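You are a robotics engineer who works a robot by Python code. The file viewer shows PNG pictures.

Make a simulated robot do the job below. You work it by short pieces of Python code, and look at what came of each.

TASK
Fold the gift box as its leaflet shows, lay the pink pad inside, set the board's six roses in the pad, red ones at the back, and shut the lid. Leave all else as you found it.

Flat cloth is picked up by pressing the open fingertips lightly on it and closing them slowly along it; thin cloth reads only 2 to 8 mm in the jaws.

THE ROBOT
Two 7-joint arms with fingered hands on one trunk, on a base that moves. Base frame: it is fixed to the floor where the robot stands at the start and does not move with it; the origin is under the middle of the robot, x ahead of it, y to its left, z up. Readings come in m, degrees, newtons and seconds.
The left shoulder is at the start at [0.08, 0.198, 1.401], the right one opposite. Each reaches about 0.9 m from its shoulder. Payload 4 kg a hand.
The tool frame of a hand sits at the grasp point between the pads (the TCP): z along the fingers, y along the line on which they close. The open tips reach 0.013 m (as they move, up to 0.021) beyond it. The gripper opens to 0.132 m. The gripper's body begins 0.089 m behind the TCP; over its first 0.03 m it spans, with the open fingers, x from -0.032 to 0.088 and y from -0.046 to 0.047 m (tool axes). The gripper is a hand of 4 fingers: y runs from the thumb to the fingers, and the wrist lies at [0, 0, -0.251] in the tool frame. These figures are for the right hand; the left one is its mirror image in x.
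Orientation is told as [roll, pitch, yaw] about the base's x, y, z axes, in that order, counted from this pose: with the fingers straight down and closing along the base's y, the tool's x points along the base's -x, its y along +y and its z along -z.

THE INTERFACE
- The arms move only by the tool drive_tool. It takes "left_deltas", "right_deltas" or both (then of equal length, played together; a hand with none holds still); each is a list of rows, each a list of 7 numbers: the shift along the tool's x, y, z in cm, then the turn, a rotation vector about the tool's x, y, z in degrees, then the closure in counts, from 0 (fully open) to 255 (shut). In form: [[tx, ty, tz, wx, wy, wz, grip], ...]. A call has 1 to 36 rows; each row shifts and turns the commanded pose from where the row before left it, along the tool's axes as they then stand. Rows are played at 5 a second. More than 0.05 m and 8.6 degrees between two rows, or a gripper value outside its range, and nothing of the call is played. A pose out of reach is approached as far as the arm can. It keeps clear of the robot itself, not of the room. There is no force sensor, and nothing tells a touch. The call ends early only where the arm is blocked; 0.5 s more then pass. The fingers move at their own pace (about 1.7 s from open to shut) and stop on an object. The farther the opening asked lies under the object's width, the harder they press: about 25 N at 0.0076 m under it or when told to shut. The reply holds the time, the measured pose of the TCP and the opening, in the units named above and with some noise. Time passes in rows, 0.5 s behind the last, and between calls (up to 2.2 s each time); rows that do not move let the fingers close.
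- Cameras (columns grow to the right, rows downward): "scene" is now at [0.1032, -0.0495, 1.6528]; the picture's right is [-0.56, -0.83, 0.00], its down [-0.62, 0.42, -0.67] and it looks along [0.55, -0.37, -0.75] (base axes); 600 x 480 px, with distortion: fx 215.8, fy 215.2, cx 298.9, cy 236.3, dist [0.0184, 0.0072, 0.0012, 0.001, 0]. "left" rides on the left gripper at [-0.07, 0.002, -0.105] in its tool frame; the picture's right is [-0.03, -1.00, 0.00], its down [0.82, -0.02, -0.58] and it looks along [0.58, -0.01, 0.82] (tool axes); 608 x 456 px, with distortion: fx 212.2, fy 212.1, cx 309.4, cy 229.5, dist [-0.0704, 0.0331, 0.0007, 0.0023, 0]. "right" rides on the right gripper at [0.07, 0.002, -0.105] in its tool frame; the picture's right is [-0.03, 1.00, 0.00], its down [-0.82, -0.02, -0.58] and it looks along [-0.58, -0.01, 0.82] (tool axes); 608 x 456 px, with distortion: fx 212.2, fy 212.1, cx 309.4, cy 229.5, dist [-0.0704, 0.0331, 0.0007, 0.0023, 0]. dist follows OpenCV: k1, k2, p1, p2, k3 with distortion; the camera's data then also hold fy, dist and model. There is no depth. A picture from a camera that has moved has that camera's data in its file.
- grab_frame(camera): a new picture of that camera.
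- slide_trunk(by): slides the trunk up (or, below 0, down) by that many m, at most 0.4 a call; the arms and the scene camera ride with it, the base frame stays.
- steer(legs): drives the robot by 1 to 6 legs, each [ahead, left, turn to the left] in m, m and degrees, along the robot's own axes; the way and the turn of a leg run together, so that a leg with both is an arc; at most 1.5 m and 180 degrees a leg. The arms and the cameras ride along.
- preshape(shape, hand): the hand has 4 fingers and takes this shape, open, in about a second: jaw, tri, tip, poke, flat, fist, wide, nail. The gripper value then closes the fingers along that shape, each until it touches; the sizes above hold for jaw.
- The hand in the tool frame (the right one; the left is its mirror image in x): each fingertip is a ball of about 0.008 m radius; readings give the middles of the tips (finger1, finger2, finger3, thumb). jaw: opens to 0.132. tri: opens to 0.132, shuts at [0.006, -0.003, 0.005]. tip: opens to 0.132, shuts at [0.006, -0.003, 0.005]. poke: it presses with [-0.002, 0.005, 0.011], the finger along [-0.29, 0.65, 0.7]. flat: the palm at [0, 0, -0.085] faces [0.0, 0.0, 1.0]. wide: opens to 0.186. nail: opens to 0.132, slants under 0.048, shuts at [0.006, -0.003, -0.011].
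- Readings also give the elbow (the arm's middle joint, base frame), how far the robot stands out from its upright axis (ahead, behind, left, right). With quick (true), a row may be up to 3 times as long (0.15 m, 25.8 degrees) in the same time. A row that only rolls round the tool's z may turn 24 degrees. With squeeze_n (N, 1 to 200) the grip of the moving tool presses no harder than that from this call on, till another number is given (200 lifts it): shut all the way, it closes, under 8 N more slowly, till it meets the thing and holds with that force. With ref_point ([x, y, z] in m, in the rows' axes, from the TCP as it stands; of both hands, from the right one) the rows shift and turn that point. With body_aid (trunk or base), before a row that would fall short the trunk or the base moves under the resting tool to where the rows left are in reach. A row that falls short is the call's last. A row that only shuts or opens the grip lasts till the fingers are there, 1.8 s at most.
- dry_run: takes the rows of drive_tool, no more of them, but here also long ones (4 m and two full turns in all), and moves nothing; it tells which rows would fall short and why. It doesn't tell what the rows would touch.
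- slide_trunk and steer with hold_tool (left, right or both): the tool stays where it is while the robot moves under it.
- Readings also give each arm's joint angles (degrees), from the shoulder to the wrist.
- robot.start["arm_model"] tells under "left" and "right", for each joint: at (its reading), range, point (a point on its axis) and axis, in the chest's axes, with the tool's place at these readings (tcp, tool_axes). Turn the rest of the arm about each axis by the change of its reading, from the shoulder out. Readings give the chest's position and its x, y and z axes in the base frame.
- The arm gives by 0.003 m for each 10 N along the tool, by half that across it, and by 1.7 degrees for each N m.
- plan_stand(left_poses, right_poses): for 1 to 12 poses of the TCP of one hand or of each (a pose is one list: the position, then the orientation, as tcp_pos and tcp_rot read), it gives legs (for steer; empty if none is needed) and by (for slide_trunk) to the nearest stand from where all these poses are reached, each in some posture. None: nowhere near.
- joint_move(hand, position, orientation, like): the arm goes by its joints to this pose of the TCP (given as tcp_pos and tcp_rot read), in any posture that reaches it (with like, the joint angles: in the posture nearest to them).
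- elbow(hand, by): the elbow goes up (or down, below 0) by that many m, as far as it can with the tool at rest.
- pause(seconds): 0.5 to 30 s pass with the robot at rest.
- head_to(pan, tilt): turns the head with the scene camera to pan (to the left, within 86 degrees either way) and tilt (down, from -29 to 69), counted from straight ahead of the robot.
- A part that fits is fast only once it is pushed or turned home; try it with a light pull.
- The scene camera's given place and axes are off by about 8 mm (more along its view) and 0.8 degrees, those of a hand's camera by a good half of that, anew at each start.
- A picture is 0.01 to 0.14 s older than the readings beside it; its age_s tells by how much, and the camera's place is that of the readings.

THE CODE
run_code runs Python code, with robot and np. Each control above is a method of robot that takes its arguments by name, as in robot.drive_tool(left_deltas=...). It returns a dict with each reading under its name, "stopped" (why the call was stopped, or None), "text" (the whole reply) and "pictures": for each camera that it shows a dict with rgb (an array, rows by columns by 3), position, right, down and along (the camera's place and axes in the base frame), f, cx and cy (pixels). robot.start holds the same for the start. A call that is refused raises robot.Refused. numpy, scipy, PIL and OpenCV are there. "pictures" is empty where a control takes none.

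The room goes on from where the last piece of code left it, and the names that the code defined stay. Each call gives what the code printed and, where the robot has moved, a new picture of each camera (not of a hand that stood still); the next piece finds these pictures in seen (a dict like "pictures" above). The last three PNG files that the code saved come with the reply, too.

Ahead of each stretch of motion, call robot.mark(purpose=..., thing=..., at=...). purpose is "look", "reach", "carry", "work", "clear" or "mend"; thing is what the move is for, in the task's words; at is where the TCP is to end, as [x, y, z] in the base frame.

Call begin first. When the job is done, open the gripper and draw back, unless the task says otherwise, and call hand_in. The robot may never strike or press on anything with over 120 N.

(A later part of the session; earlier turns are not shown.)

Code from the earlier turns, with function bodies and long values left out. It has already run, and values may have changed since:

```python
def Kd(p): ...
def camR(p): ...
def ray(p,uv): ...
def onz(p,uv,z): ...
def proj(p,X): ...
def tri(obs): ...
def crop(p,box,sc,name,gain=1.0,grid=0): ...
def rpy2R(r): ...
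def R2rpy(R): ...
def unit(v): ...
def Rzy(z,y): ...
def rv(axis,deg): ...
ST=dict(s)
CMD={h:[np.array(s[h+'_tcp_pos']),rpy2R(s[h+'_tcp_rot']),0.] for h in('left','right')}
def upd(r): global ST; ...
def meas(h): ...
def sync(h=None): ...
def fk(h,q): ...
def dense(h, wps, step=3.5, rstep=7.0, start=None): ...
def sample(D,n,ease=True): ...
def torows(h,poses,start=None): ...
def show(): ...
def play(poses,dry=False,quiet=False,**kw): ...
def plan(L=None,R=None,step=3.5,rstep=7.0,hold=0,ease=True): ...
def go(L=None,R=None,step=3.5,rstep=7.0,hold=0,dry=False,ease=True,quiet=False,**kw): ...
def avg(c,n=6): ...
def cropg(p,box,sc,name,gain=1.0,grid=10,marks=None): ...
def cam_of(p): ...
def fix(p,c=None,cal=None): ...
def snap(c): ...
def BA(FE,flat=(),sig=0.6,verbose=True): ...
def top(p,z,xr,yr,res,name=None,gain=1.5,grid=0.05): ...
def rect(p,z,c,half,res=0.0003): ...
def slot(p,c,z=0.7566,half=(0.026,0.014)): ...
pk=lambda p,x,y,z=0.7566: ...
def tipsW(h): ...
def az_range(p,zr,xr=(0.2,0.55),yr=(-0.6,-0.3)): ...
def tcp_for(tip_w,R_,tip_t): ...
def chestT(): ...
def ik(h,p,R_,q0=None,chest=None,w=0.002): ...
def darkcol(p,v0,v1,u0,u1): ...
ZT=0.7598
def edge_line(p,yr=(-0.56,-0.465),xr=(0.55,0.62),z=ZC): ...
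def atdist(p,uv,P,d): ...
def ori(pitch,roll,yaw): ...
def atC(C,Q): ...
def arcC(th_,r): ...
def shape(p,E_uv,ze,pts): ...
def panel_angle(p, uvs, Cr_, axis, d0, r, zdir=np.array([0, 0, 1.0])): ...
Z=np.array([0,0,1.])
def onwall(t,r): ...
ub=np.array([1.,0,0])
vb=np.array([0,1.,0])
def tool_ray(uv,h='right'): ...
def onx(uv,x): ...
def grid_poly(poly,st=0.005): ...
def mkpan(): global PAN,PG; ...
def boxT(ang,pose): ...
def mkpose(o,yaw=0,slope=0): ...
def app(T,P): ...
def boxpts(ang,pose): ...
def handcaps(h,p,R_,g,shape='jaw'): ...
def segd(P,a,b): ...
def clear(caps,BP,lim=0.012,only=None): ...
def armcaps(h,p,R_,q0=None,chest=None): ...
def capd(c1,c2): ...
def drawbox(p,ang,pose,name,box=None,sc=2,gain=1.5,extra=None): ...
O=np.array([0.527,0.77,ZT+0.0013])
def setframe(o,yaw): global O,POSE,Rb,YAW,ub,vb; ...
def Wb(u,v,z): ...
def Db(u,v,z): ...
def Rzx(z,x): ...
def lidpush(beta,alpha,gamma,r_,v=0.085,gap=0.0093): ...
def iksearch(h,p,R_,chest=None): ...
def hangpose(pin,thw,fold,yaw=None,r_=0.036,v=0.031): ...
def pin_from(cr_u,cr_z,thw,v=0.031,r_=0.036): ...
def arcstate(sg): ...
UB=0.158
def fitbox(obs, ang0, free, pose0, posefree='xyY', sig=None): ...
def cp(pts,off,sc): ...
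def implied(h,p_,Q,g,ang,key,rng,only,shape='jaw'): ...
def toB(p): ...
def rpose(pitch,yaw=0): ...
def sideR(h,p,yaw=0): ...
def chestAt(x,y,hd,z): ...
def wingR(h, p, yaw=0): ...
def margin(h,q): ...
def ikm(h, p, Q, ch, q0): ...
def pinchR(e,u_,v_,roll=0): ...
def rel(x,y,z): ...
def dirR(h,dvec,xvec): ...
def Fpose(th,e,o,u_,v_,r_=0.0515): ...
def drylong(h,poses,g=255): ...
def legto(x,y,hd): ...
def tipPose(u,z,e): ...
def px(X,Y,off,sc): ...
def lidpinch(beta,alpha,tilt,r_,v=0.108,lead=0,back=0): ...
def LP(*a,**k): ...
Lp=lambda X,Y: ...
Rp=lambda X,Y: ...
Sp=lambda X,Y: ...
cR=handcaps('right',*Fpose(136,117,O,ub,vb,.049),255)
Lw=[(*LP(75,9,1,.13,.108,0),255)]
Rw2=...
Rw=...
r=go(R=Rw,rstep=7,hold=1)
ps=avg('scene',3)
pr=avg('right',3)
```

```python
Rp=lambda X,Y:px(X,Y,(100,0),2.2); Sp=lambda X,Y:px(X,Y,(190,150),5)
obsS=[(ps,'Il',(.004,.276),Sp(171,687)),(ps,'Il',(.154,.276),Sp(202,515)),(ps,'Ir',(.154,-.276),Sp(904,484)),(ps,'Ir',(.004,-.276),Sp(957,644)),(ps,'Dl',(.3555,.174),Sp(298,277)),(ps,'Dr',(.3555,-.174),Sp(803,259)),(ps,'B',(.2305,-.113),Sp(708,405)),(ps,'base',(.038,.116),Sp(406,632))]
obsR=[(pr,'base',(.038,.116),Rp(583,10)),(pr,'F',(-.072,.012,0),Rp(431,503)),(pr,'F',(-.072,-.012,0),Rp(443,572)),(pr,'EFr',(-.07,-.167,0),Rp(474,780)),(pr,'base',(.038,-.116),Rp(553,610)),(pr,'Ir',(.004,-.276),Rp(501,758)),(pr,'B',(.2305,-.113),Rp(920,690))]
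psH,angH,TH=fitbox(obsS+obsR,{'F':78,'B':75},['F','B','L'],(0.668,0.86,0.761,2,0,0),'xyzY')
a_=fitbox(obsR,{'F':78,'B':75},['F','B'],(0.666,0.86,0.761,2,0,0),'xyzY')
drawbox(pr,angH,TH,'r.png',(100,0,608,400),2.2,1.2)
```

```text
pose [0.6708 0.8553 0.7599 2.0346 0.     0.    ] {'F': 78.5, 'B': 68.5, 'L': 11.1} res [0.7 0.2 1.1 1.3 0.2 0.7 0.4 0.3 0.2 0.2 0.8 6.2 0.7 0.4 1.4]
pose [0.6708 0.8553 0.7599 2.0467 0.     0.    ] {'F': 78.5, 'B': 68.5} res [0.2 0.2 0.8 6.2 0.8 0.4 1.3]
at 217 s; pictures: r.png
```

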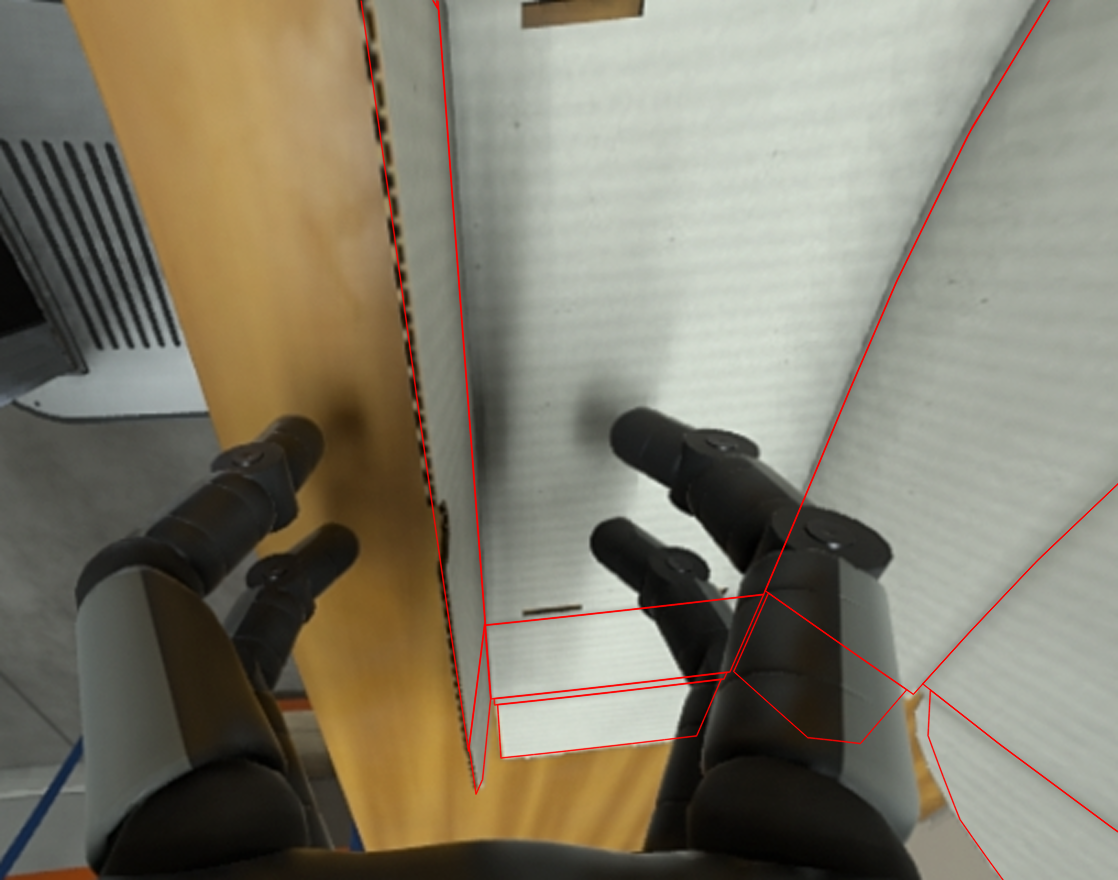

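```python
setframe([0.6708,0.8565,ZT+0.0013],2.0)
def tipy(g): return 0.0065+0.0675*(1-g/255)
def Fthumb(th,e,g,r_):
    a=np.radians(th); Q=pinchR(e,ub,vb); tip=O+r_*(-np.cos(a)*ub+np.sin(a)*Z)+0.0085*(-np.sin(a)*ub-np.cos(a)*Z)
    return tip-Q@np.array([0,-tipy(g),0.005]),Q
Rw=[(*Fpose(79,82,O,ub,vb,.052),255)]
Rw2=[(*Fpose(th,e,O,ub,vb,r_),255,1.0) for th,e,r_ in[(92,96,.049),(105,106,.048),(118,111,.048),(133,114,.048)]]+[(*Fthumb(th,e,g,r_),g,1.0) for th,e,g,r_ in[(138,108,215,.049),(142,98,175,.047),(152,90,155,.046),(166,86,155,.045)]]
for w,th in zip(Rw2,(92,105,118,133,138,142,152,166)): print(th,clear(handcaps('right',*w[:3]),boxpts({'F':th,'B':72,'L':5},POSE),0.012,only=['F','base','B','L','T']),capd(handcaps('right',*w[:3]),handcaps('left',*CMD['left'])))
r=go(R=Rw+Rw2,dry=True)
if r['text'].startswith('every'):
    robot.mark(purpose='work',thing='front wall of the gift box',at=Rw2[-1][0].tolist())
    P0=plan(None,Rw,hold=3)['right']; sv=list(CMD['right']); CMD['right']=list(P0[-1]); P1=plan(None,Rw2,rstep=6.5)['right']; CMD['right']=sv
    r=play({'right':P0+P1}); print(ST['right_fingertips'])
    pr=avg('right',2); drawbox(pr,{'F':166,'B':72},POSE,'r.png',(100,0,608,400),2.2,1.2)
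    ps=avg('scene',3); drawbox(ps,{'F':166,'B':72,'L':5},POSE,'s.png',(190,150,420,310),5,1.2)
```

```text
92 {'F': (-1.3, '-f3')} (128, 'cam/+t1')
105 {'F': (-1.3, '-f3')} (100, 'cam/+t1')
118 {'F': (-1.4, '-t3')} (82, 'cam/+t1')
133 {'F': (-1.6, '-t3')} (68, 'cam/+t1')
138 {'F': (0.4, '-t3')} (67, 'cam/+t1')
142 {'F': (0.0, '-t3')} (73, 'cam/+t1')
152 {'F': (-0.1, '-t3')} (77, 'cam/+t1')
166 {'base': (9.8, '+t3'), 'F': (-0.3, '-t3')} (78, 'cam/+t1')
every row is in reach
right fingertips at the last pose, as now bent (base frame): [[0.789, 0.879, 0.785], [0.791, 0.843, 0.784], [0.701, 0.84, 0.779], [0.696, 0.875, 0.779]]
left [0.8644 0.9697 0.8908] [-85.2 -75.3   2.6] open 0.0217 err mm [3.  2.8 3. ] deg 0.4 q [16.8, 36.2, 18.9, 24.6, 128.2, -119.8, 44.8]
right [0.7457 0.8616 0.7919] [  2.8   0.  -87.7] open 0.0617 err mm [0.8 2.5 4.4] deg 1.2 q [-23.3, 5.1, 58.6, 44.9, 48.9, -134.3, 68.6]
t 222.0 base [0.2094, 0.8826, -2.5] chest [0.2118, 0.8864, 1.19]
[[0.0186, 0.0328, 0.0049], [-0.018, 0.0333, 0.0051], [-0.0178, -0.042, 0.0032], [0.0193, -0.0425, 0.0045]]
at 222 s; pictures: scene, right, left, r.png, s.png
```

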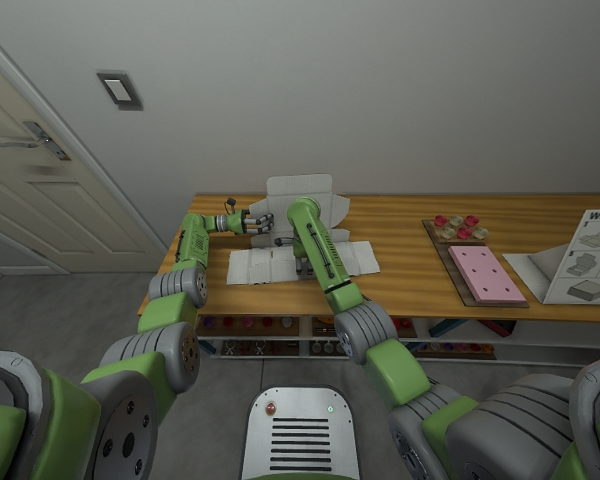

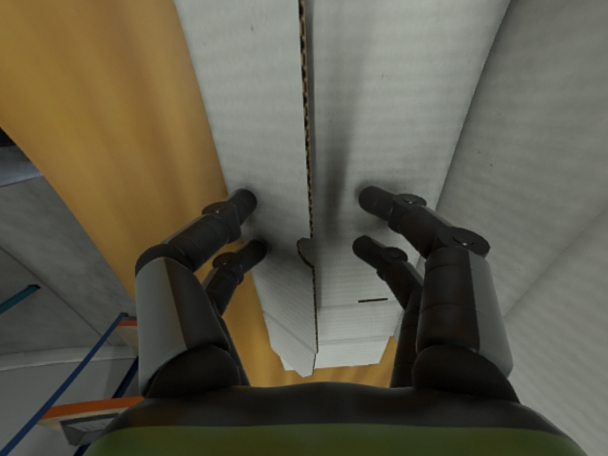

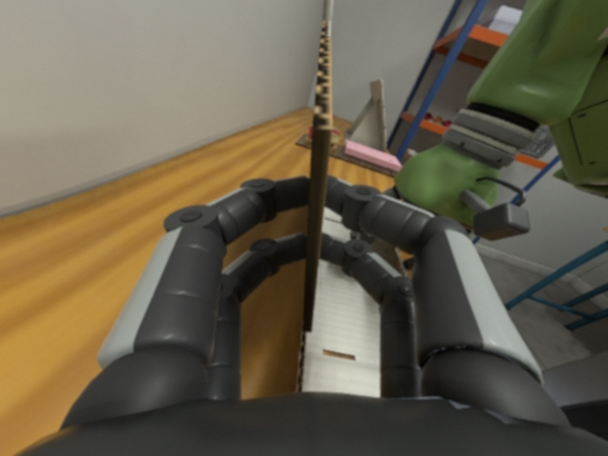

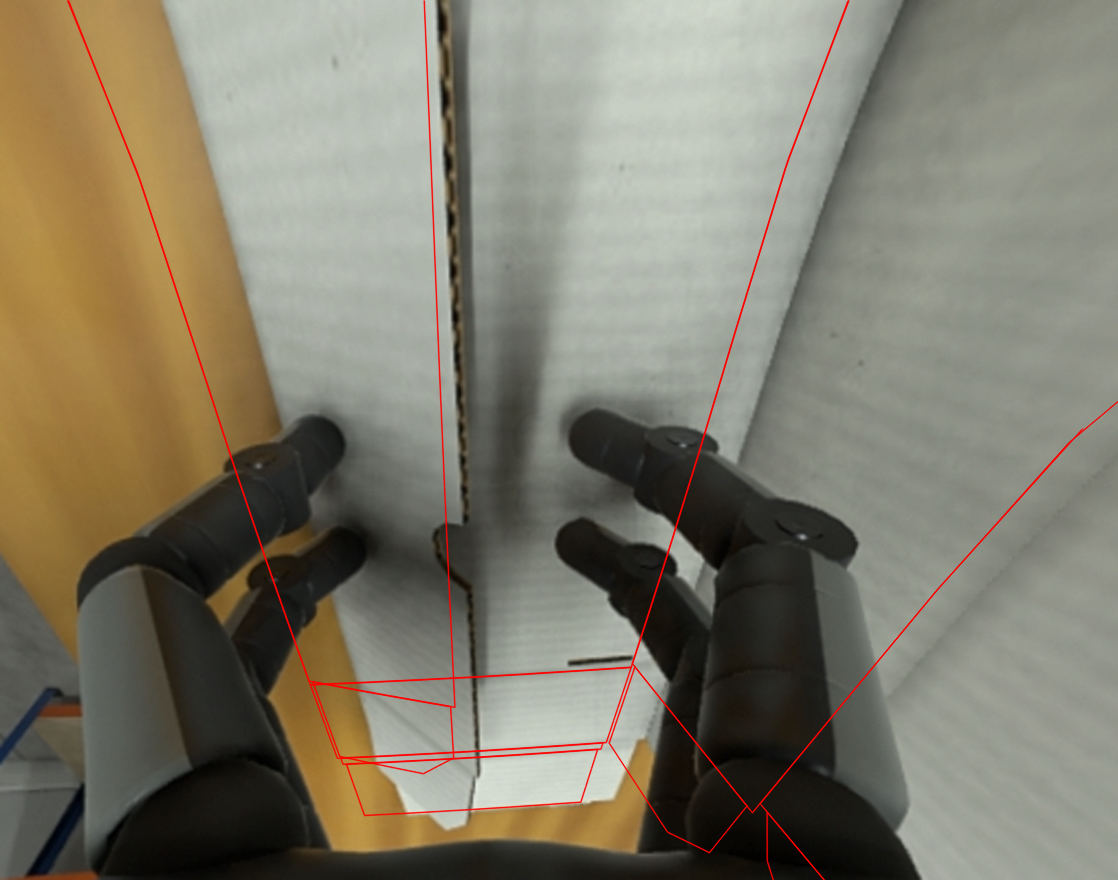

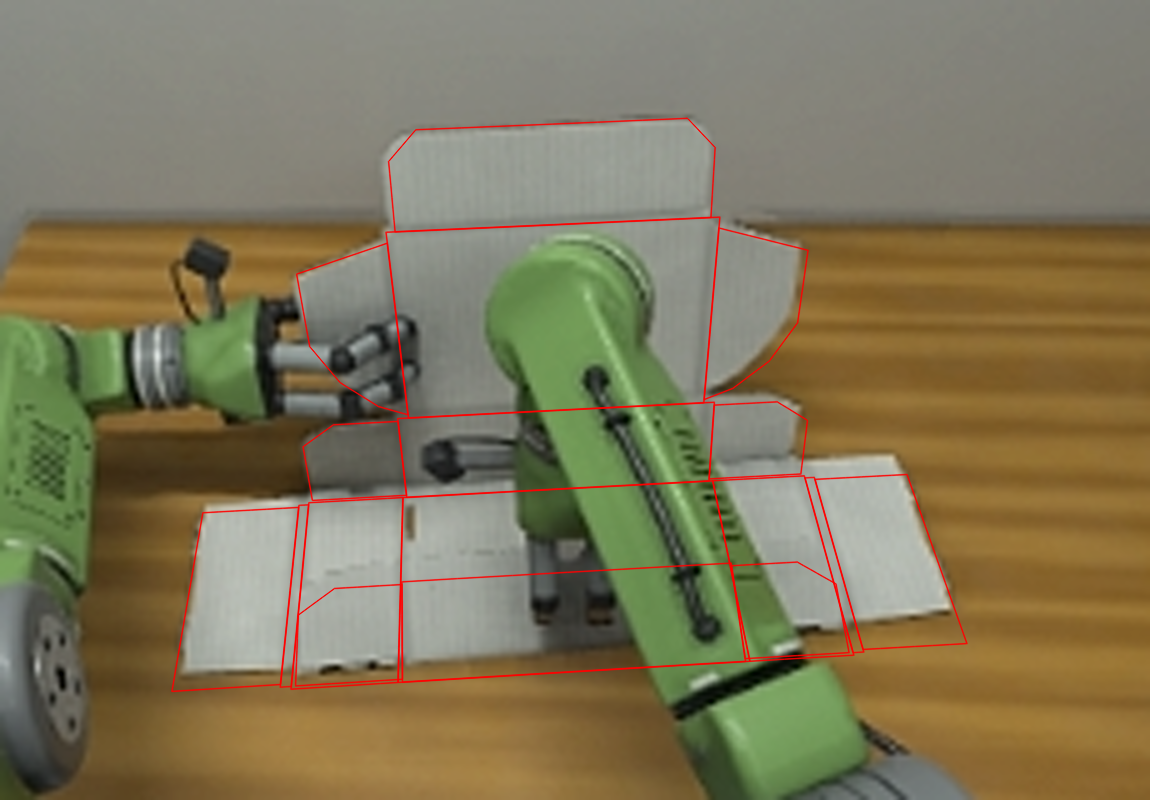

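```python
Rp=lambda X,Y:px(X,Y,(100,0),2.2); Sp=lambda X,Y:px(X,Y,(190,150),5)
obsS=[(ps,'Il',(.004,.276),Sp(181,675)),(ps,'Il',(.154,.276),Sp(205,506)),(ps,'Ir',(.154,-.276),Sp(893,455)),(ps,'Ir',(.004,-.276),Sp(950,608)),(ps,'Dl',(.3555,.174),Sp(297,273)),(ps,'Dr',(.3555,-.174),Sp(803,243)),(ps,'base',(.12,.116),Sp(411,522))]
obsR=[(pr,'F',(-.072,.012,0),Rp(465,522)),(pr,'F',(-.072,-.012,0),Rp(470,592)),(pr,'EFr',(-.052,-.192,0),Rp(448,829)),(pr,'base',(.12,-.116),Rp(601,660)),(pr,'Ir',(.154,-.276),Rp(613,799)),(pr,'Ir',(.004,-.276),Rp(408,813)),(pr,'F',(-.072,-.119,0),Rp(476,762))]
psH,angH,TH=fitbox(obsS+obsR,{'F':140,'B':75},['F','B','L'],(0.688,0.86,0.761,3,0,0),'xyzY')
drawbox(pr,angH,TH,'r.png',(100,0,608,400),2.2,1.2)
print((np.c_[tipsW('right'),np.ones(4)]@np.linalg.inv(boxT(angH,TH)['F']).T).round(4)); print((np.c_[tipsW('right'),np.ones(4)]@np.linalg.inv(TH).T).round(4))
```

```text
pose [0.692  0.8507 0.7579 3.2616 0.     0.    ] {'F': 138.6, 'B': 62.4, 'L': 24.6} res [0.5 0.9 0.9 1.5 0.5 0.3 0.5 0.1 0.8 7.7 1.1 1.7 1.6 4.4]
[[-0.086   0.0258  0.0348  1.    ]
 [-0.0858 -0.0108  0.0349  1.    ]
 [-0.0281 -0.0093 -0.0136  1.    ]
 [-0.0274  0.0278 -0.0124  1.    ]]
[[ 0.0875  0.0258  0.0307  1.    ]
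 [ 0.0874 -0.0108  0.0305  1.    ]
 [ 0.0121 -0.0093  0.0288  1.    ]
 [ 0.0123  0.0278  0.0274  1.    ]]
at 222 s; pictures: r.png
```

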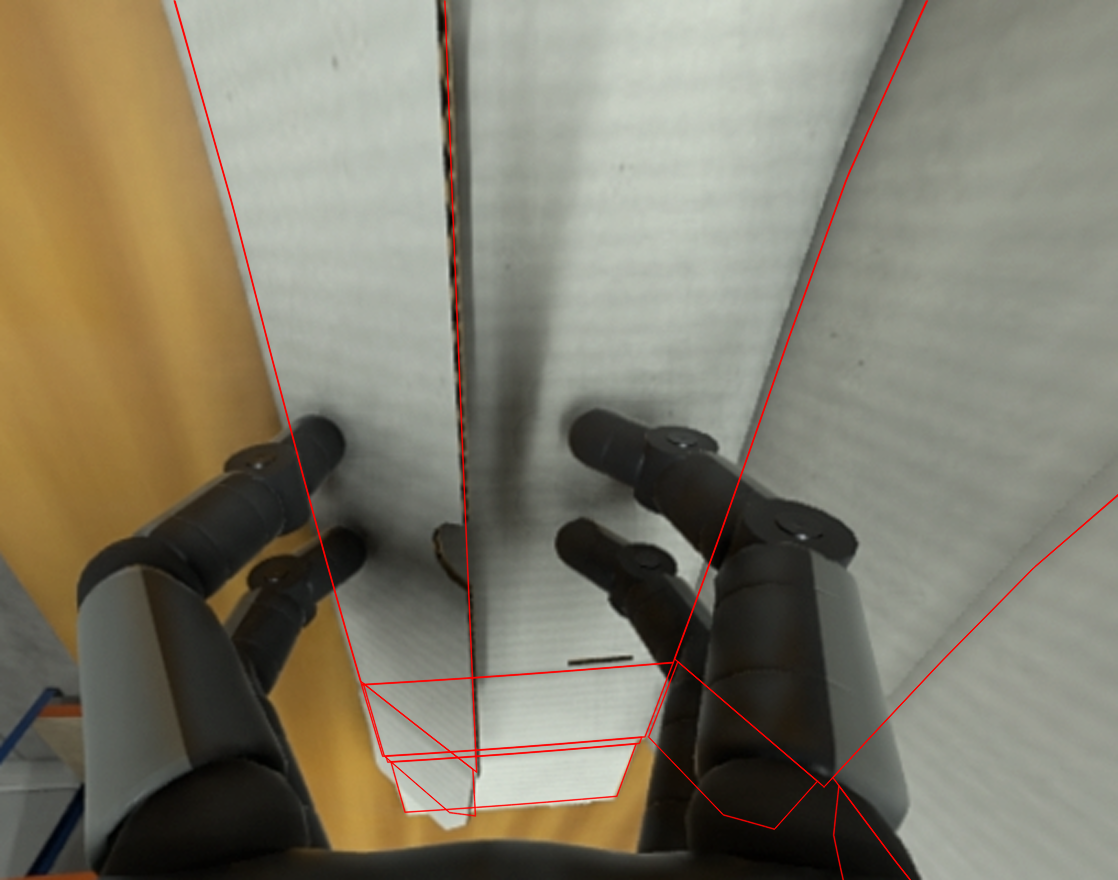

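```python
setframe([0.690,0.853,ZT+0.0013],3.2)
pR,QR,gR=CMD['right']
nF=Db(-0.75,0,0.66)
Rw=[(pR+nF*.022,QR,gR),(pR+nF*.045+Z*.012,QR,gR),(pR+nF*.06+Z*.06,QR,gR),(Wb(0.03,-.16,.15),sideR('right',70),100),(Wb(0.06,-.31,.11),sideR('right',35,-8),0)]
for w in Rw: print(clear(handcaps('right',*w[:3]),boxpts({'F':90,'B':85},POSE),0.012))
r=go(R=Rw,dry=True)
if r['text'].startswith('every'):
    r=upd(robot.pause(seconds=6))
    robot.mark(purpose='clear',thing='front wall of the gift box',at=Rw[-1][0].tolist())
    r=go(R=Rw,step=4,rstep=8,ease=False); print(ST['left_fingertips'])
    pr=avg('right',3); drawbox(pr,{'F':90,'B':85},POSE,'r.png',(100,0,540,330),2.5,1.2)
    ps=avg('scene',3); drawbox(ps,{'F':90,'B':85,'L':-5},POSE,'s.png',(190,150,420,310),5,1.2)
```

```text
{'F': (-9.0, '-t3')}
{'F': (2.5, '+t3')}
{}
{}
{}
every row is in reach
right fingertips at the last pose, as now bent (base frame): [[0.802, 0.559, 0.883], [0.8, 0.538, 0.854], [0.725, 0.543, 0.855], [0.727, 0.565, 0.885]]
left [0.863  0.9681 0.8895] [-85.  -75.2   2.4] open 0.0217 err mm [1.6 1.2 1.7] deg 0.3 q [16.8, 35.0, 21.7, 22.9, 128.2, -119.7, 44.7]
right [0.7705 0.5464 0.8704] [ -0.3  54.9 -95. ] open 0.1319 err mm [ 3.3 -0.4 -0.7] deg 0.2 q [34.1, 37.6, 41.2, 10.5, 114.6, -153.1, 44.5]
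t 231.7 base [0.2093, 0.8825, -2.5] chest [0.2148, 0.8837, 1.1893]
[[-0.0179, 0.0049, -0.0008], [0.018, 0.0059, -0.0031], [0.0177, -0.0083, 0.0002], [-0.018, -0.008, -0.0009]]
at 232 s; pictures: scene, right, r.png, s.png
```

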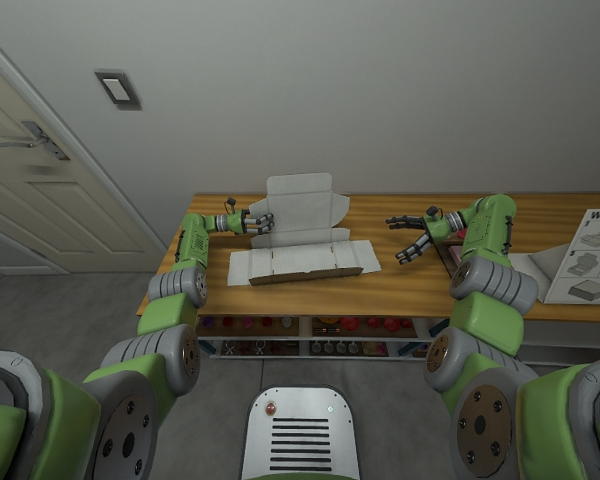

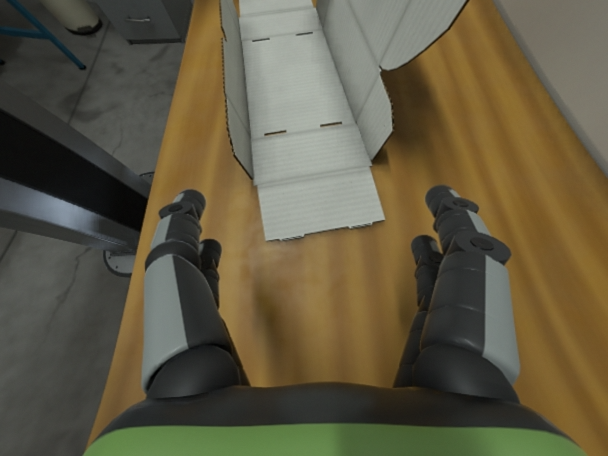

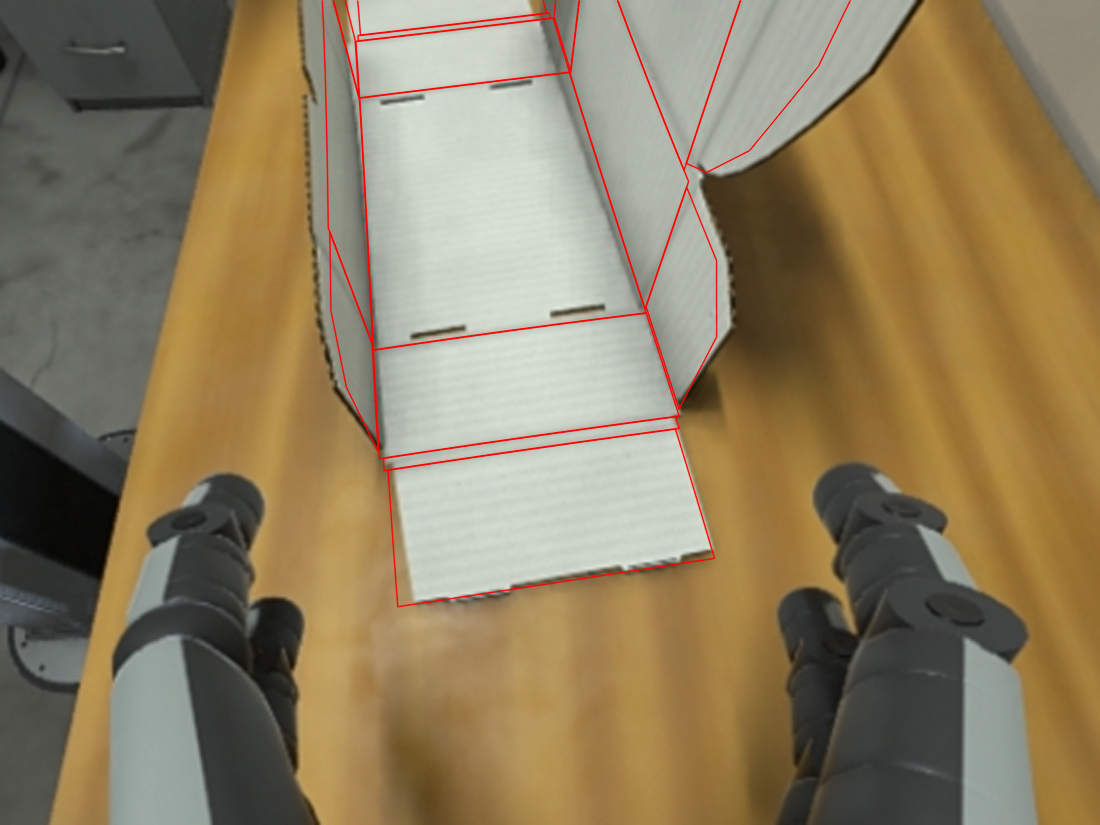

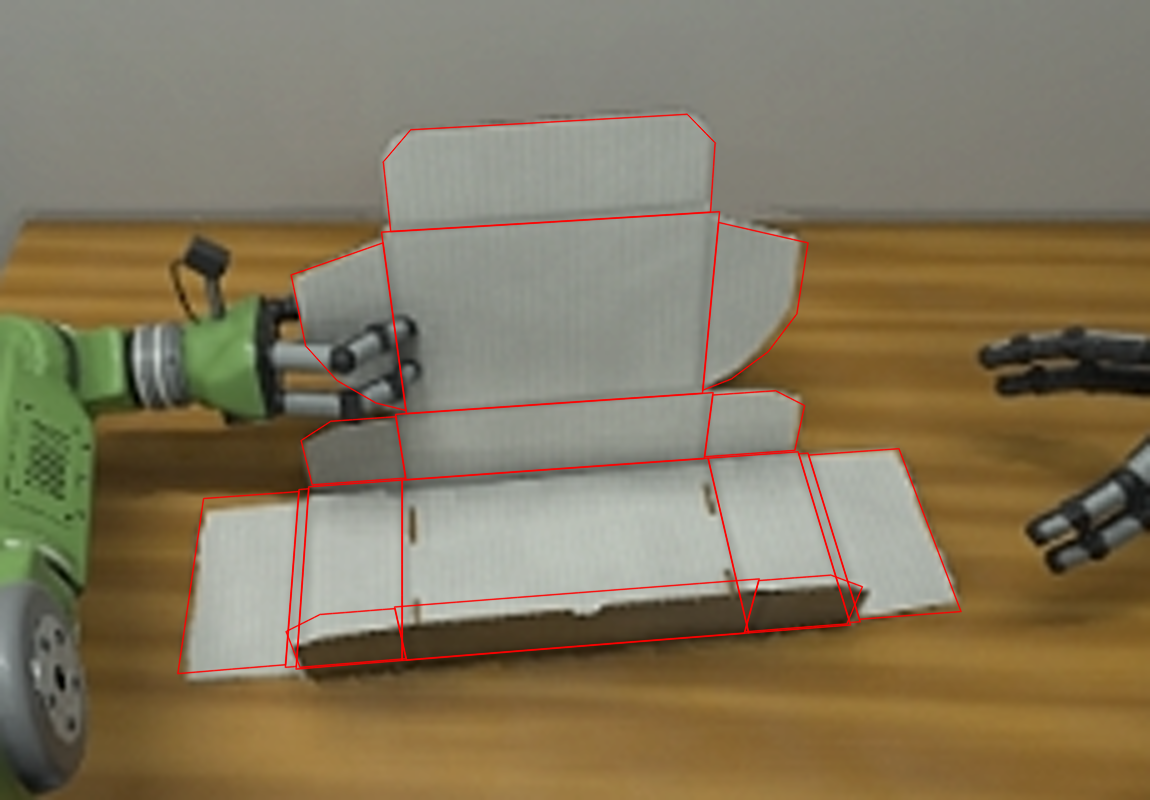

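```python
cropg(pr,(205,0,475,255),4.4,'r.png',1.2,grid=20)
Rp=lambda X,Y:px(X,Y,(100,0),2.5); Sp=lambda X,Y:px(X,Y,(190,150),5)
obsR=[(pr,'base',(.038,.116),Rp(402,100)),(pr,'base',(.12,.116),Rp(511,84)),(pr,'base',(.038,-.116),Rp(438,331)),(pr,'base',(.12,-.116),Rp(578,310)),(pr,'F',(-.072,0,0),Rp(304,80)),(pr,'EFr',(-.052,-.192,0),Rp(334,388)),(pr,'EBr',(.21,-.192,0),Rp(734,326)),(pr,'B',(.2305,-.113),Rp(702,172)),(pr,'Sr',(0,-.195),Rp(384,459)),(pr,'Sr',(.158,-.195),Rp(680,413))]
psH,angH,TH=fitbox(obsR,{'F':84,'B':80},['F','B'],(0.690,0.853,0.761,3.2,0,0),'xyzY')
pt,Qt=meas('left'); print('left tip in box frame',(np.linalg.inv(TH)@np.r_[pt-Qt[:,2]*.001,1]).round(4))
```

```text
pose [0.6869 0.8532 0.7593 4.6648 0.     0.    ] {'F': 82.6, 'B': 75.3} res [1.1 0.7 0.1 0.1 0.4 1.4 2.1 0.2 0.4 1.5]
left tip in box frame [0.1848 0.1012 0.1302 1.    ]
at 232 s; pictures: r.png
```

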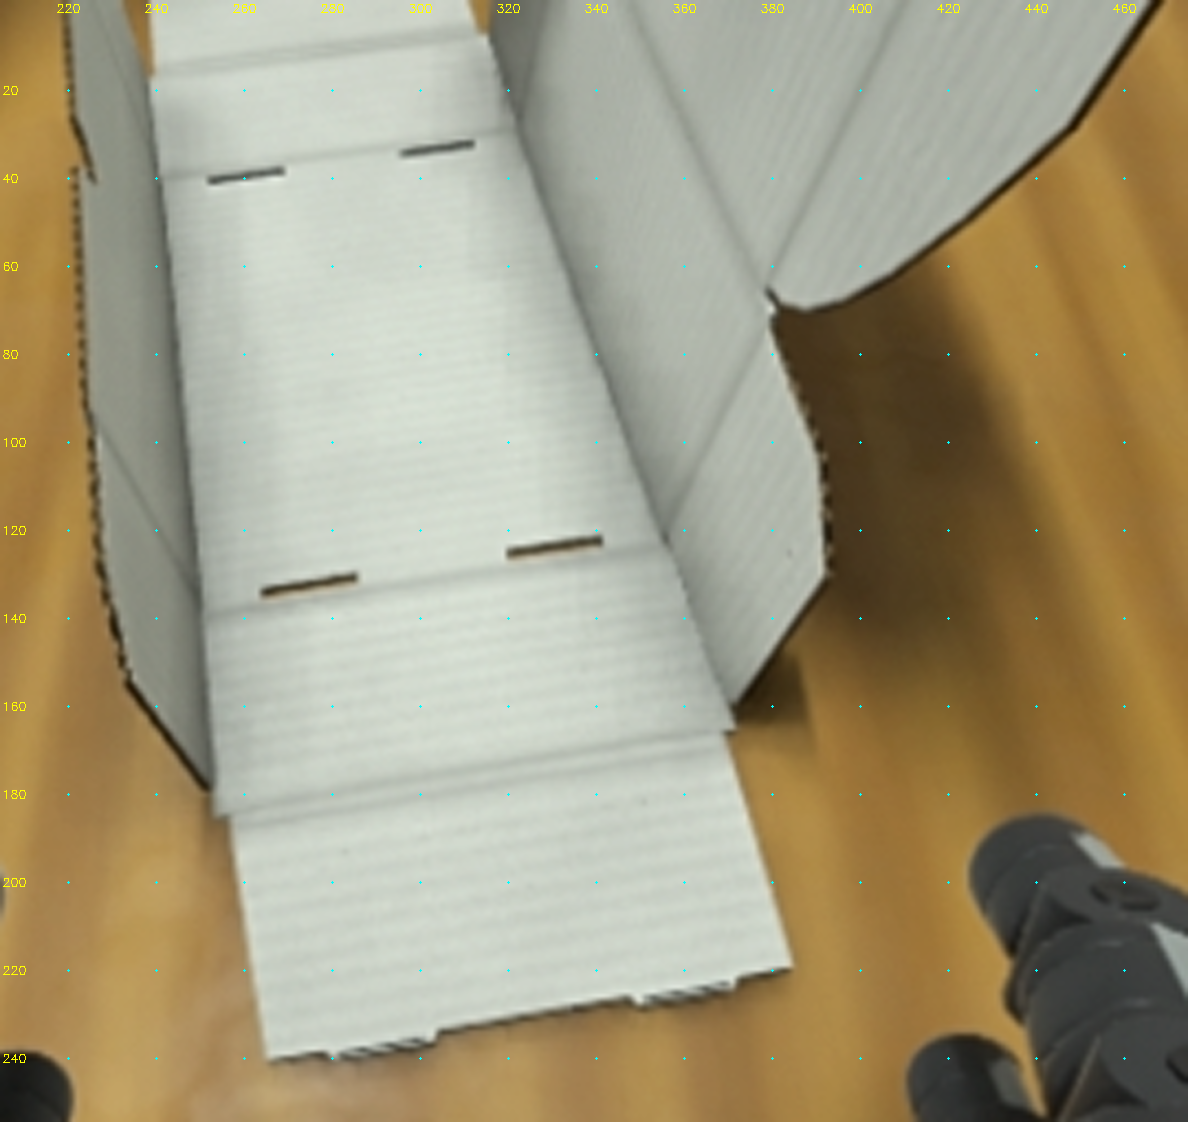

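```python
setframe([0.6869,0.854,ZT+0.0013],4.6)
# the pinch as it stands, in lid axes
pC,QC,_=CMD['left']
hinge=Wb(UB,0,0)
def lidturn(db,dalpha=0,dr=0,lead=0,base=None):
    p0_,Q0_=base or (pC,QC); Rr=rv(vb,-db); tip=hinge+Rr@(p0_-hinge)
    rad=tip-hinge; rad=unit(rad-vb*(rad@vb))
    return tip+rad*dr, rv(rad,dalpha)@rv(vb,-lead)@Rr@Q0_
print(toB(pC).round(4),(POSE[:3,:3].T@QC).round(2))
q_=np.array(ST['left_joint angles'])
arc=[(12,2,-.0015),(26,4,-.0025),(40,6,-.0025),(52,9,-.002),(62,11,-.0015),(69,12,-.001)]
for db,da,dr in arc:
    p,Q=lidturn(db,da,dr); q_,e=ikm('left',p,Q,chestT(),q_); _,_,_,ac=armcaps('left',p,Q,q_)
    print(78+db,q_.round(0),round(e,1),'wrist',toB(p-.251*Q[:,2]).round(3),clear(handcaps('left',p,Q,255)+ac,boxpts({'F':83,'B':78+db},POSE),0.02,only=['base','F','EFl','Sl','Il']))
Lw=[(*lidturn(*a),255,1.6) for a in arc]; r=go(L=Lw,dry=True)
```

```text
[0.183  0.0985 0.1267] [[-0.26  0.96  0.04]
 [ 0.01  0.05 -1.  ]
 [-0.97 -0.26 -0.02]]
90 [  17.   20.   32.   33.  128. -118.   37.] 0.0 wrist [0.135 0.349 0.131] {}
104 [  18.    9.   37.   42.  129. -116.   25.] 0.0 wrist [0.096 0.348 0.118] {}
118 [  19.    2.   36.   49.  132. -115.   11.] 0.0 wrist [0.062 0.347 0.096] {}
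130 [  19.   -2.   32.   54.  135. -115.   -4.] 0.0 wrist [0.034 0.344 0.066] {}
140 [  19.   -2.   28.   54.  138. -117.  -17.] 0.0 wrist [0.018 0.342 0.037] {'F': (10.2, '-t1'), 'EFl': (4.9, '-t1'), 'Sl': (17.9, 'body'), 'Il': (3.0, 'wrist')}
147 [  19.    7.    7.   66.  141. -118.  -23.] 0.0 wrist [0.012 0.341 0.016] {'base': (7.3, '+t1'), 'F': (2.1, '-t1'), 'EFl': (-4.3, '-t1'), 'Sl': (1.4, 'body'), 'Il': (-7.9, 'wrist')}
every row is in reach
left fingertips at the last pose, as now bent (base frame): [[0.717, 0.96, 0.844], [0.746, 0.963, 0.823], [0.739, 0.957, 0.813], [0.71, 0.956, 0.834]]
at 232 s; pictures: scene
```

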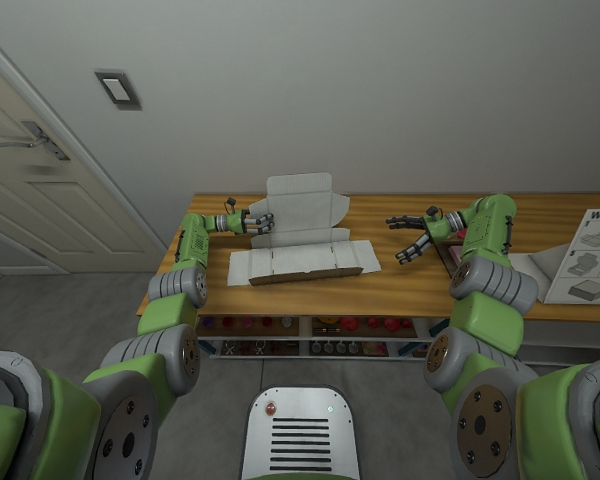

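```python
q_=np.array(ST['left_joint angles'])
arc=[(12,-1,-.0015,1),(26,-3,-.0025,2),(40,-5,-.0025,3),(52,-8,-.002,3),(62,-10,-.0015,3),(69,-12,-.001,3)]
ok=True
for db,da,dr,ld in arc:
    p,Q=lidturn(db,da,dr,ld); q_,e=ikm('left',p,Q,chestT(),q_); _,_,_,ac=armcaps('left',p,Q,q_)
    c=clear(handcaps('left',p,Q,255)+ac,boxpts({'F':83,'B':78+db},POSE),0.02,only=['base','F','EFl','Sl','Il']); ok&=all(v[0]>0 for v in c.values())
    print(78+db,q_.round(0),round(e,1),'wrist',toB(p-.251*Q[:,2]).round(3),c)
Lw=[(*lidturn(*a),255,1.6) for a in arc]; r=go(L=Lw,dry=True)
if ok and r['text'].startswith('every'):
    robot.mark(purpose='work',thing='back wall of the gift box',at=Lw[-1][0].tolist())
    r=go(L=Lw,rstep=6.5); print(ST['left_fingertips'])
    pr=avg('right',3); drawbox(pr,{'F':83,'B':147},POSE,'r.png',(100,0,540,330),2.5,1.2)
```

```text
90 [  17.   25.   28.   31.  130. -122.   37.] 0.0 wrist [0.148 0.349 0.131] {}
104 [  18.   18.   31.   37.  133. -126.   27.] 0.0 wrist [0.126 0.35  0.126] {}
118 [  18.   12.   33.   42.  134. -129.   15.] 0.0 wrist [0.104 0.349 0.118] {}
130 [  18.    9.   33.   47.  134. -132.    6.] 0.0 wrist [0.09  0.348 0.113] {}
140 [  18.    6.   31.   51.  133. -134.   -3.] 0.0 wrist [0.077 0.348 0.107] {'EFl': (18.9, '-t1')}
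147 [  18.    5.   30.   54.  131. -134.  -10.] 0.0 wrist [0.068 0.346 0.104] {'F': (17.4, '-t2'), 'EFl': (10.3, '-t1'), 'Sl': (19.7, '+t1')}
every row is in reach
left fingertips at the last pose, as now bent (base frame): [[0.717, 0.957, 0.844], [0.747, 0.961, 0.824], [0.74, 0.961, 0.813], [0.71, 0.959, 0.833]]
left [0.7311 0.9579 0.8334] [  80.3  -32.1 -174.1] open 0.0206 err mm [2.7 1.7 4.1] deg 0.8 q [18.8, 5.1, 30.9, 53.0, 130.9, -134.0, -11.3]
right [0.7683 0.5473 0.8702] [ -0.5  54.9 -95.1] open 0.1319 err mm [ 1.1  0.5 -0.9] deg 0.3 q [34.0, 37.5, 39.9, 11.4, 114.0, -152.5, 43.7]
t 234.7 base [0.2094, 0.8825, -2.5] chest [0.2132, 0.8828, 1.1944]
[[-0.0179, 0.0035, -0.0004], [0.0183, 0.0098, -0.0013], [0.0177, -0.0045, -0.0006], [-0.0192, -0.0095, -0.0004]]
at 235 s; pictures: scene, left, r.png
```

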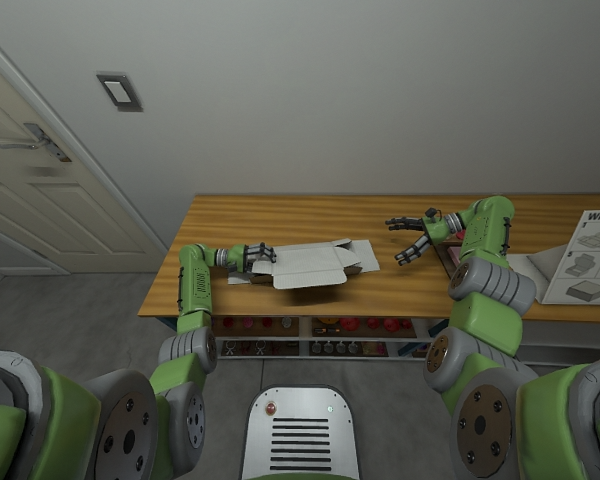

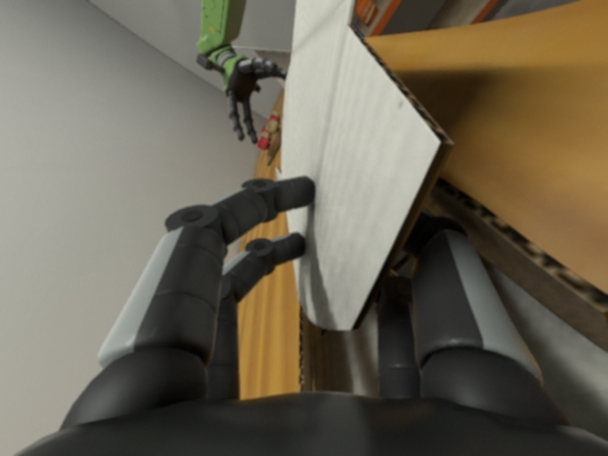

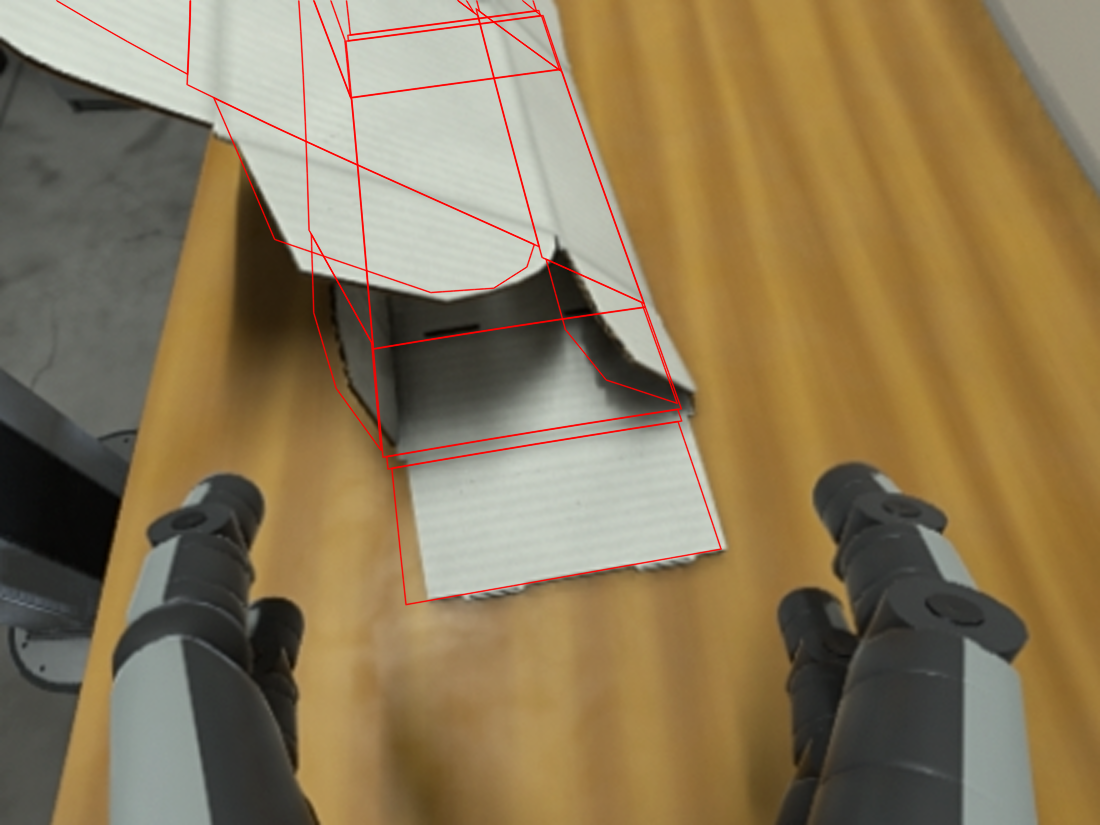

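```python
Rp=lambda X,Y:px(X,Y,(100,0),2.5)
obsR=[(pr,'base',(.038,-.116),Rp(452,330)),(pr,'Sr',(0,-.195),Rp(397,459)),(pr,'Sr',(.158,-.195),Rp(695,409)),(pr,'Ir',(.008,-.276),Rp(427,598)),(pr,'Ir',(.152,-.276),Rp(727,549)),(pr,'EBr',(.21,-.192,0),Rp(633,361)),(pr,'B',(.2305,-.113,-.001),Rp(556,237)),(pr,'L',(.3835,-.111,0),Rp(213,128)),(pr,'EFr',(-.052,-.192,0),Rp(349,385))]
psH,angH,TH=fitbox(obsR,{'F':84,'B':140,'L':10},['F','B','L'],(0.690,0.853,0.7595,4.6,0,0),'xyY')
print(toB(meas('left')[0]))
```

```text
pose [0.6946 0.8551 0.7595 4.2673 0.     0.    ] {'F': 81.6, 'B': 141.1, 'L': 13.6} res [0.8 1.8 0.9 0.7 0.7 4.7 2.9 0.5 0.9]
[0.0524 0.1    0.0723]
at 235 s; pictures: none, as the robot has not moved
```

```python
Lw=[(*lidturn(73,-12,-.001,-3),255,1.0)]
r=go(L=Lw,quiet=True)
r=upd(robot.preshape(shape='wide',hand='right')); CMD['right'][2]=0
r=upd(robot.pause(seconds=8))
pr=avg('right',2); drawbox(pr,{'F':83,'B':145,'L':10},TH,'r0.png',(100,0,540,330),2.5,1.2)
Lw=[(*lidturn(*a),g,1.6) for a,g in[((62,-10,-.0005,0),255),((48,-7,0,0),255),((34,-4,0,1),255),((22,-2,0,2),235),((12,0,0,3),120)]]
robot.mark(purpose='work',thing='back wall of the gift box',at=Lw[-1][0].tolist())
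r=go(L=Lw,rstep=7,hold=1); print(ST['left_fingertips'],ST['right_fingertips'])
pr=avg('right',3); drawbox(pr,{'F':83,'B':88},TH,'r.png',(100,0,540,330),2.5,1.2)
```

```text
left [0.835  0.9674 0.89  ] [ -7.8 -89.1 -74.8] open 0.0687 err mm [ 0.3  2.7 -0.2] deg 0.3 q [17.4, 23.9, 28.9, 29.2, 129.4, -120.7, 33.1]
right [0.7689 0.5471 0.872 ] [ -0.3  54.9 -95.1] open 0.1845 err mm [1.7 0.3 0.9] deg 0.2 q [34.1, 37.5, 38.6, 12.4, 113.3, -151.9, 42.8]
t 249.8 base [0.2093, 0.8825, -2.5] chest [0.214, 0.8831, 1.1992]
[[-0.0183, 0.0425, 0.0052], [0.0178, 0.0425, 0.0052], [0.0172, -0.0421, 0.0049], [-0.0182, -0.0415, 0.0041]] [[0.0187, 0.1022, -0.0125], [-0.0186, 0.1018, -0.0119], [-0.0182, -0.1013, -0.012], [0.0189, -0.0998, -0.0145]]
at 250 s; pictures: scene, right, left, r0.png, r.png
```

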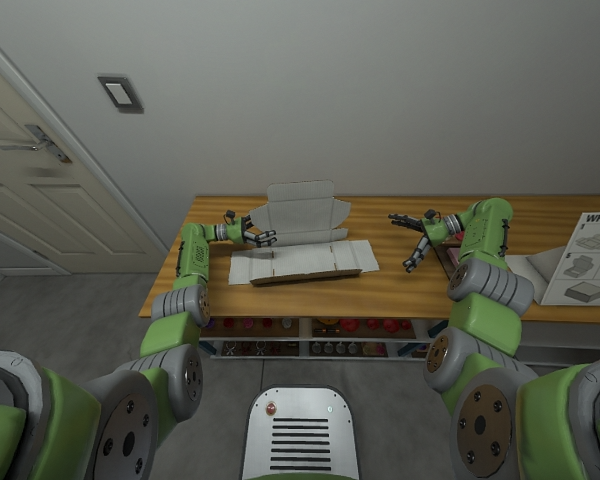

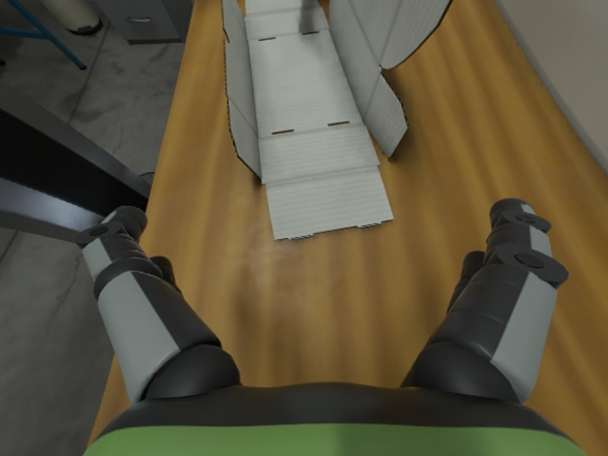

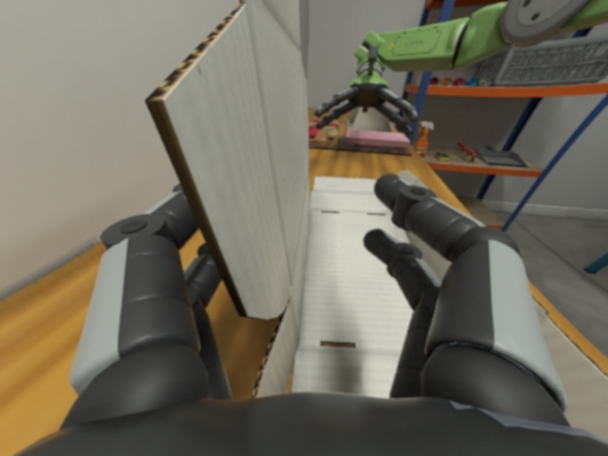

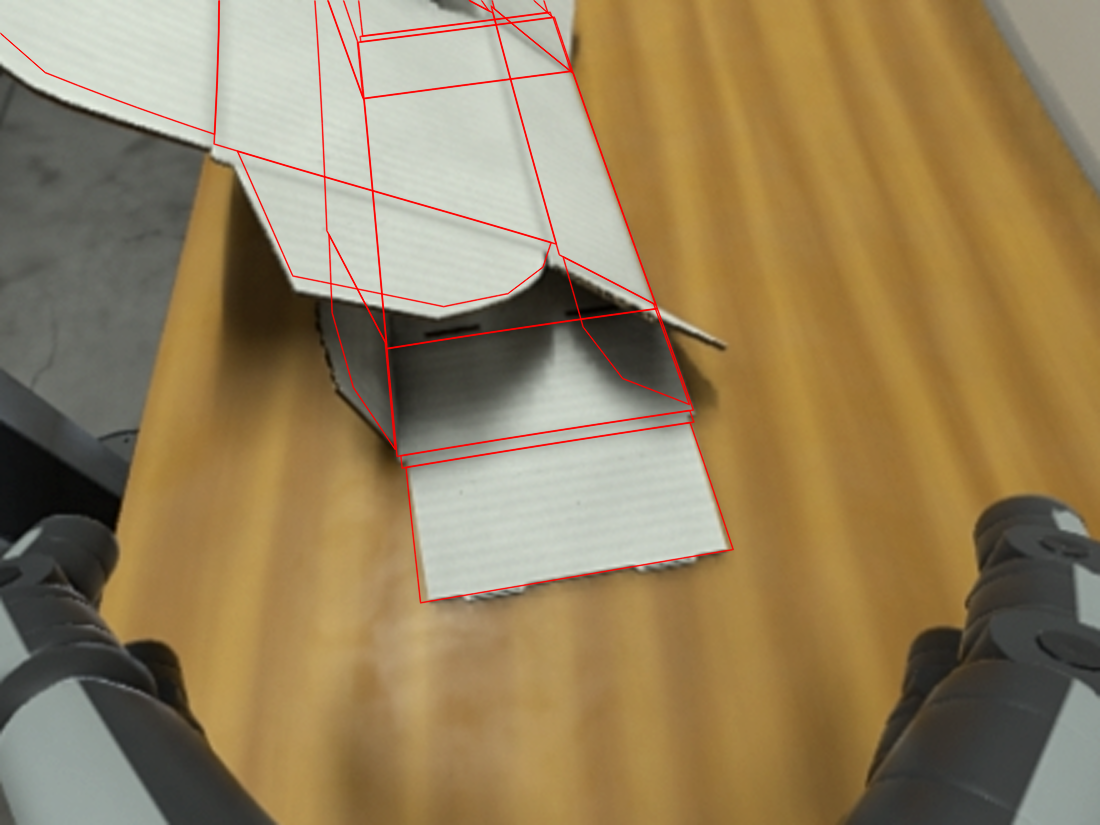

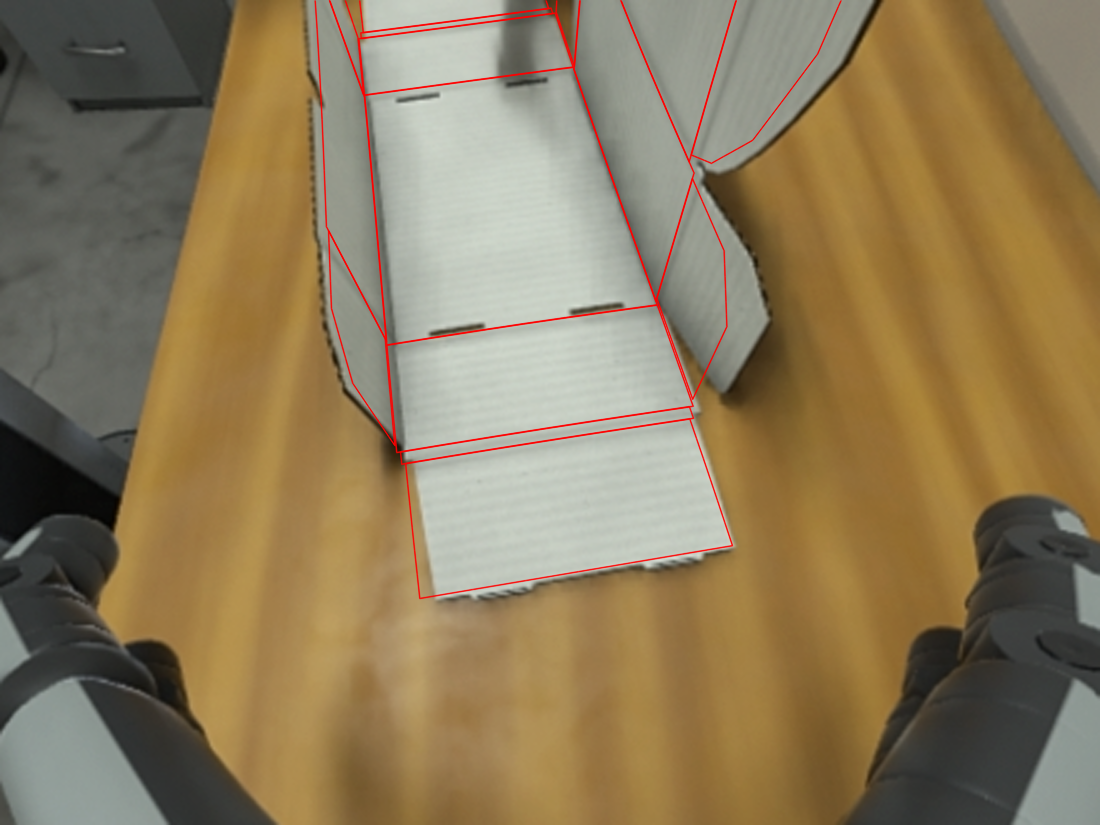

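```python
ps=avg('scene',5); pl=avg('left',4); pr=avg('right',5)
cropg(pr,(205,0,475,255),4.4,'r.png',1.2,grid=20); cropg(ps,(215,170,395,300),6.5,'s.png',1.3); cropg(pl,(130,0,480,410),2.6,'l.png',1.1,grid=20)
```

```text
at 250 s; pictures: r.png, s.png, l.png
```

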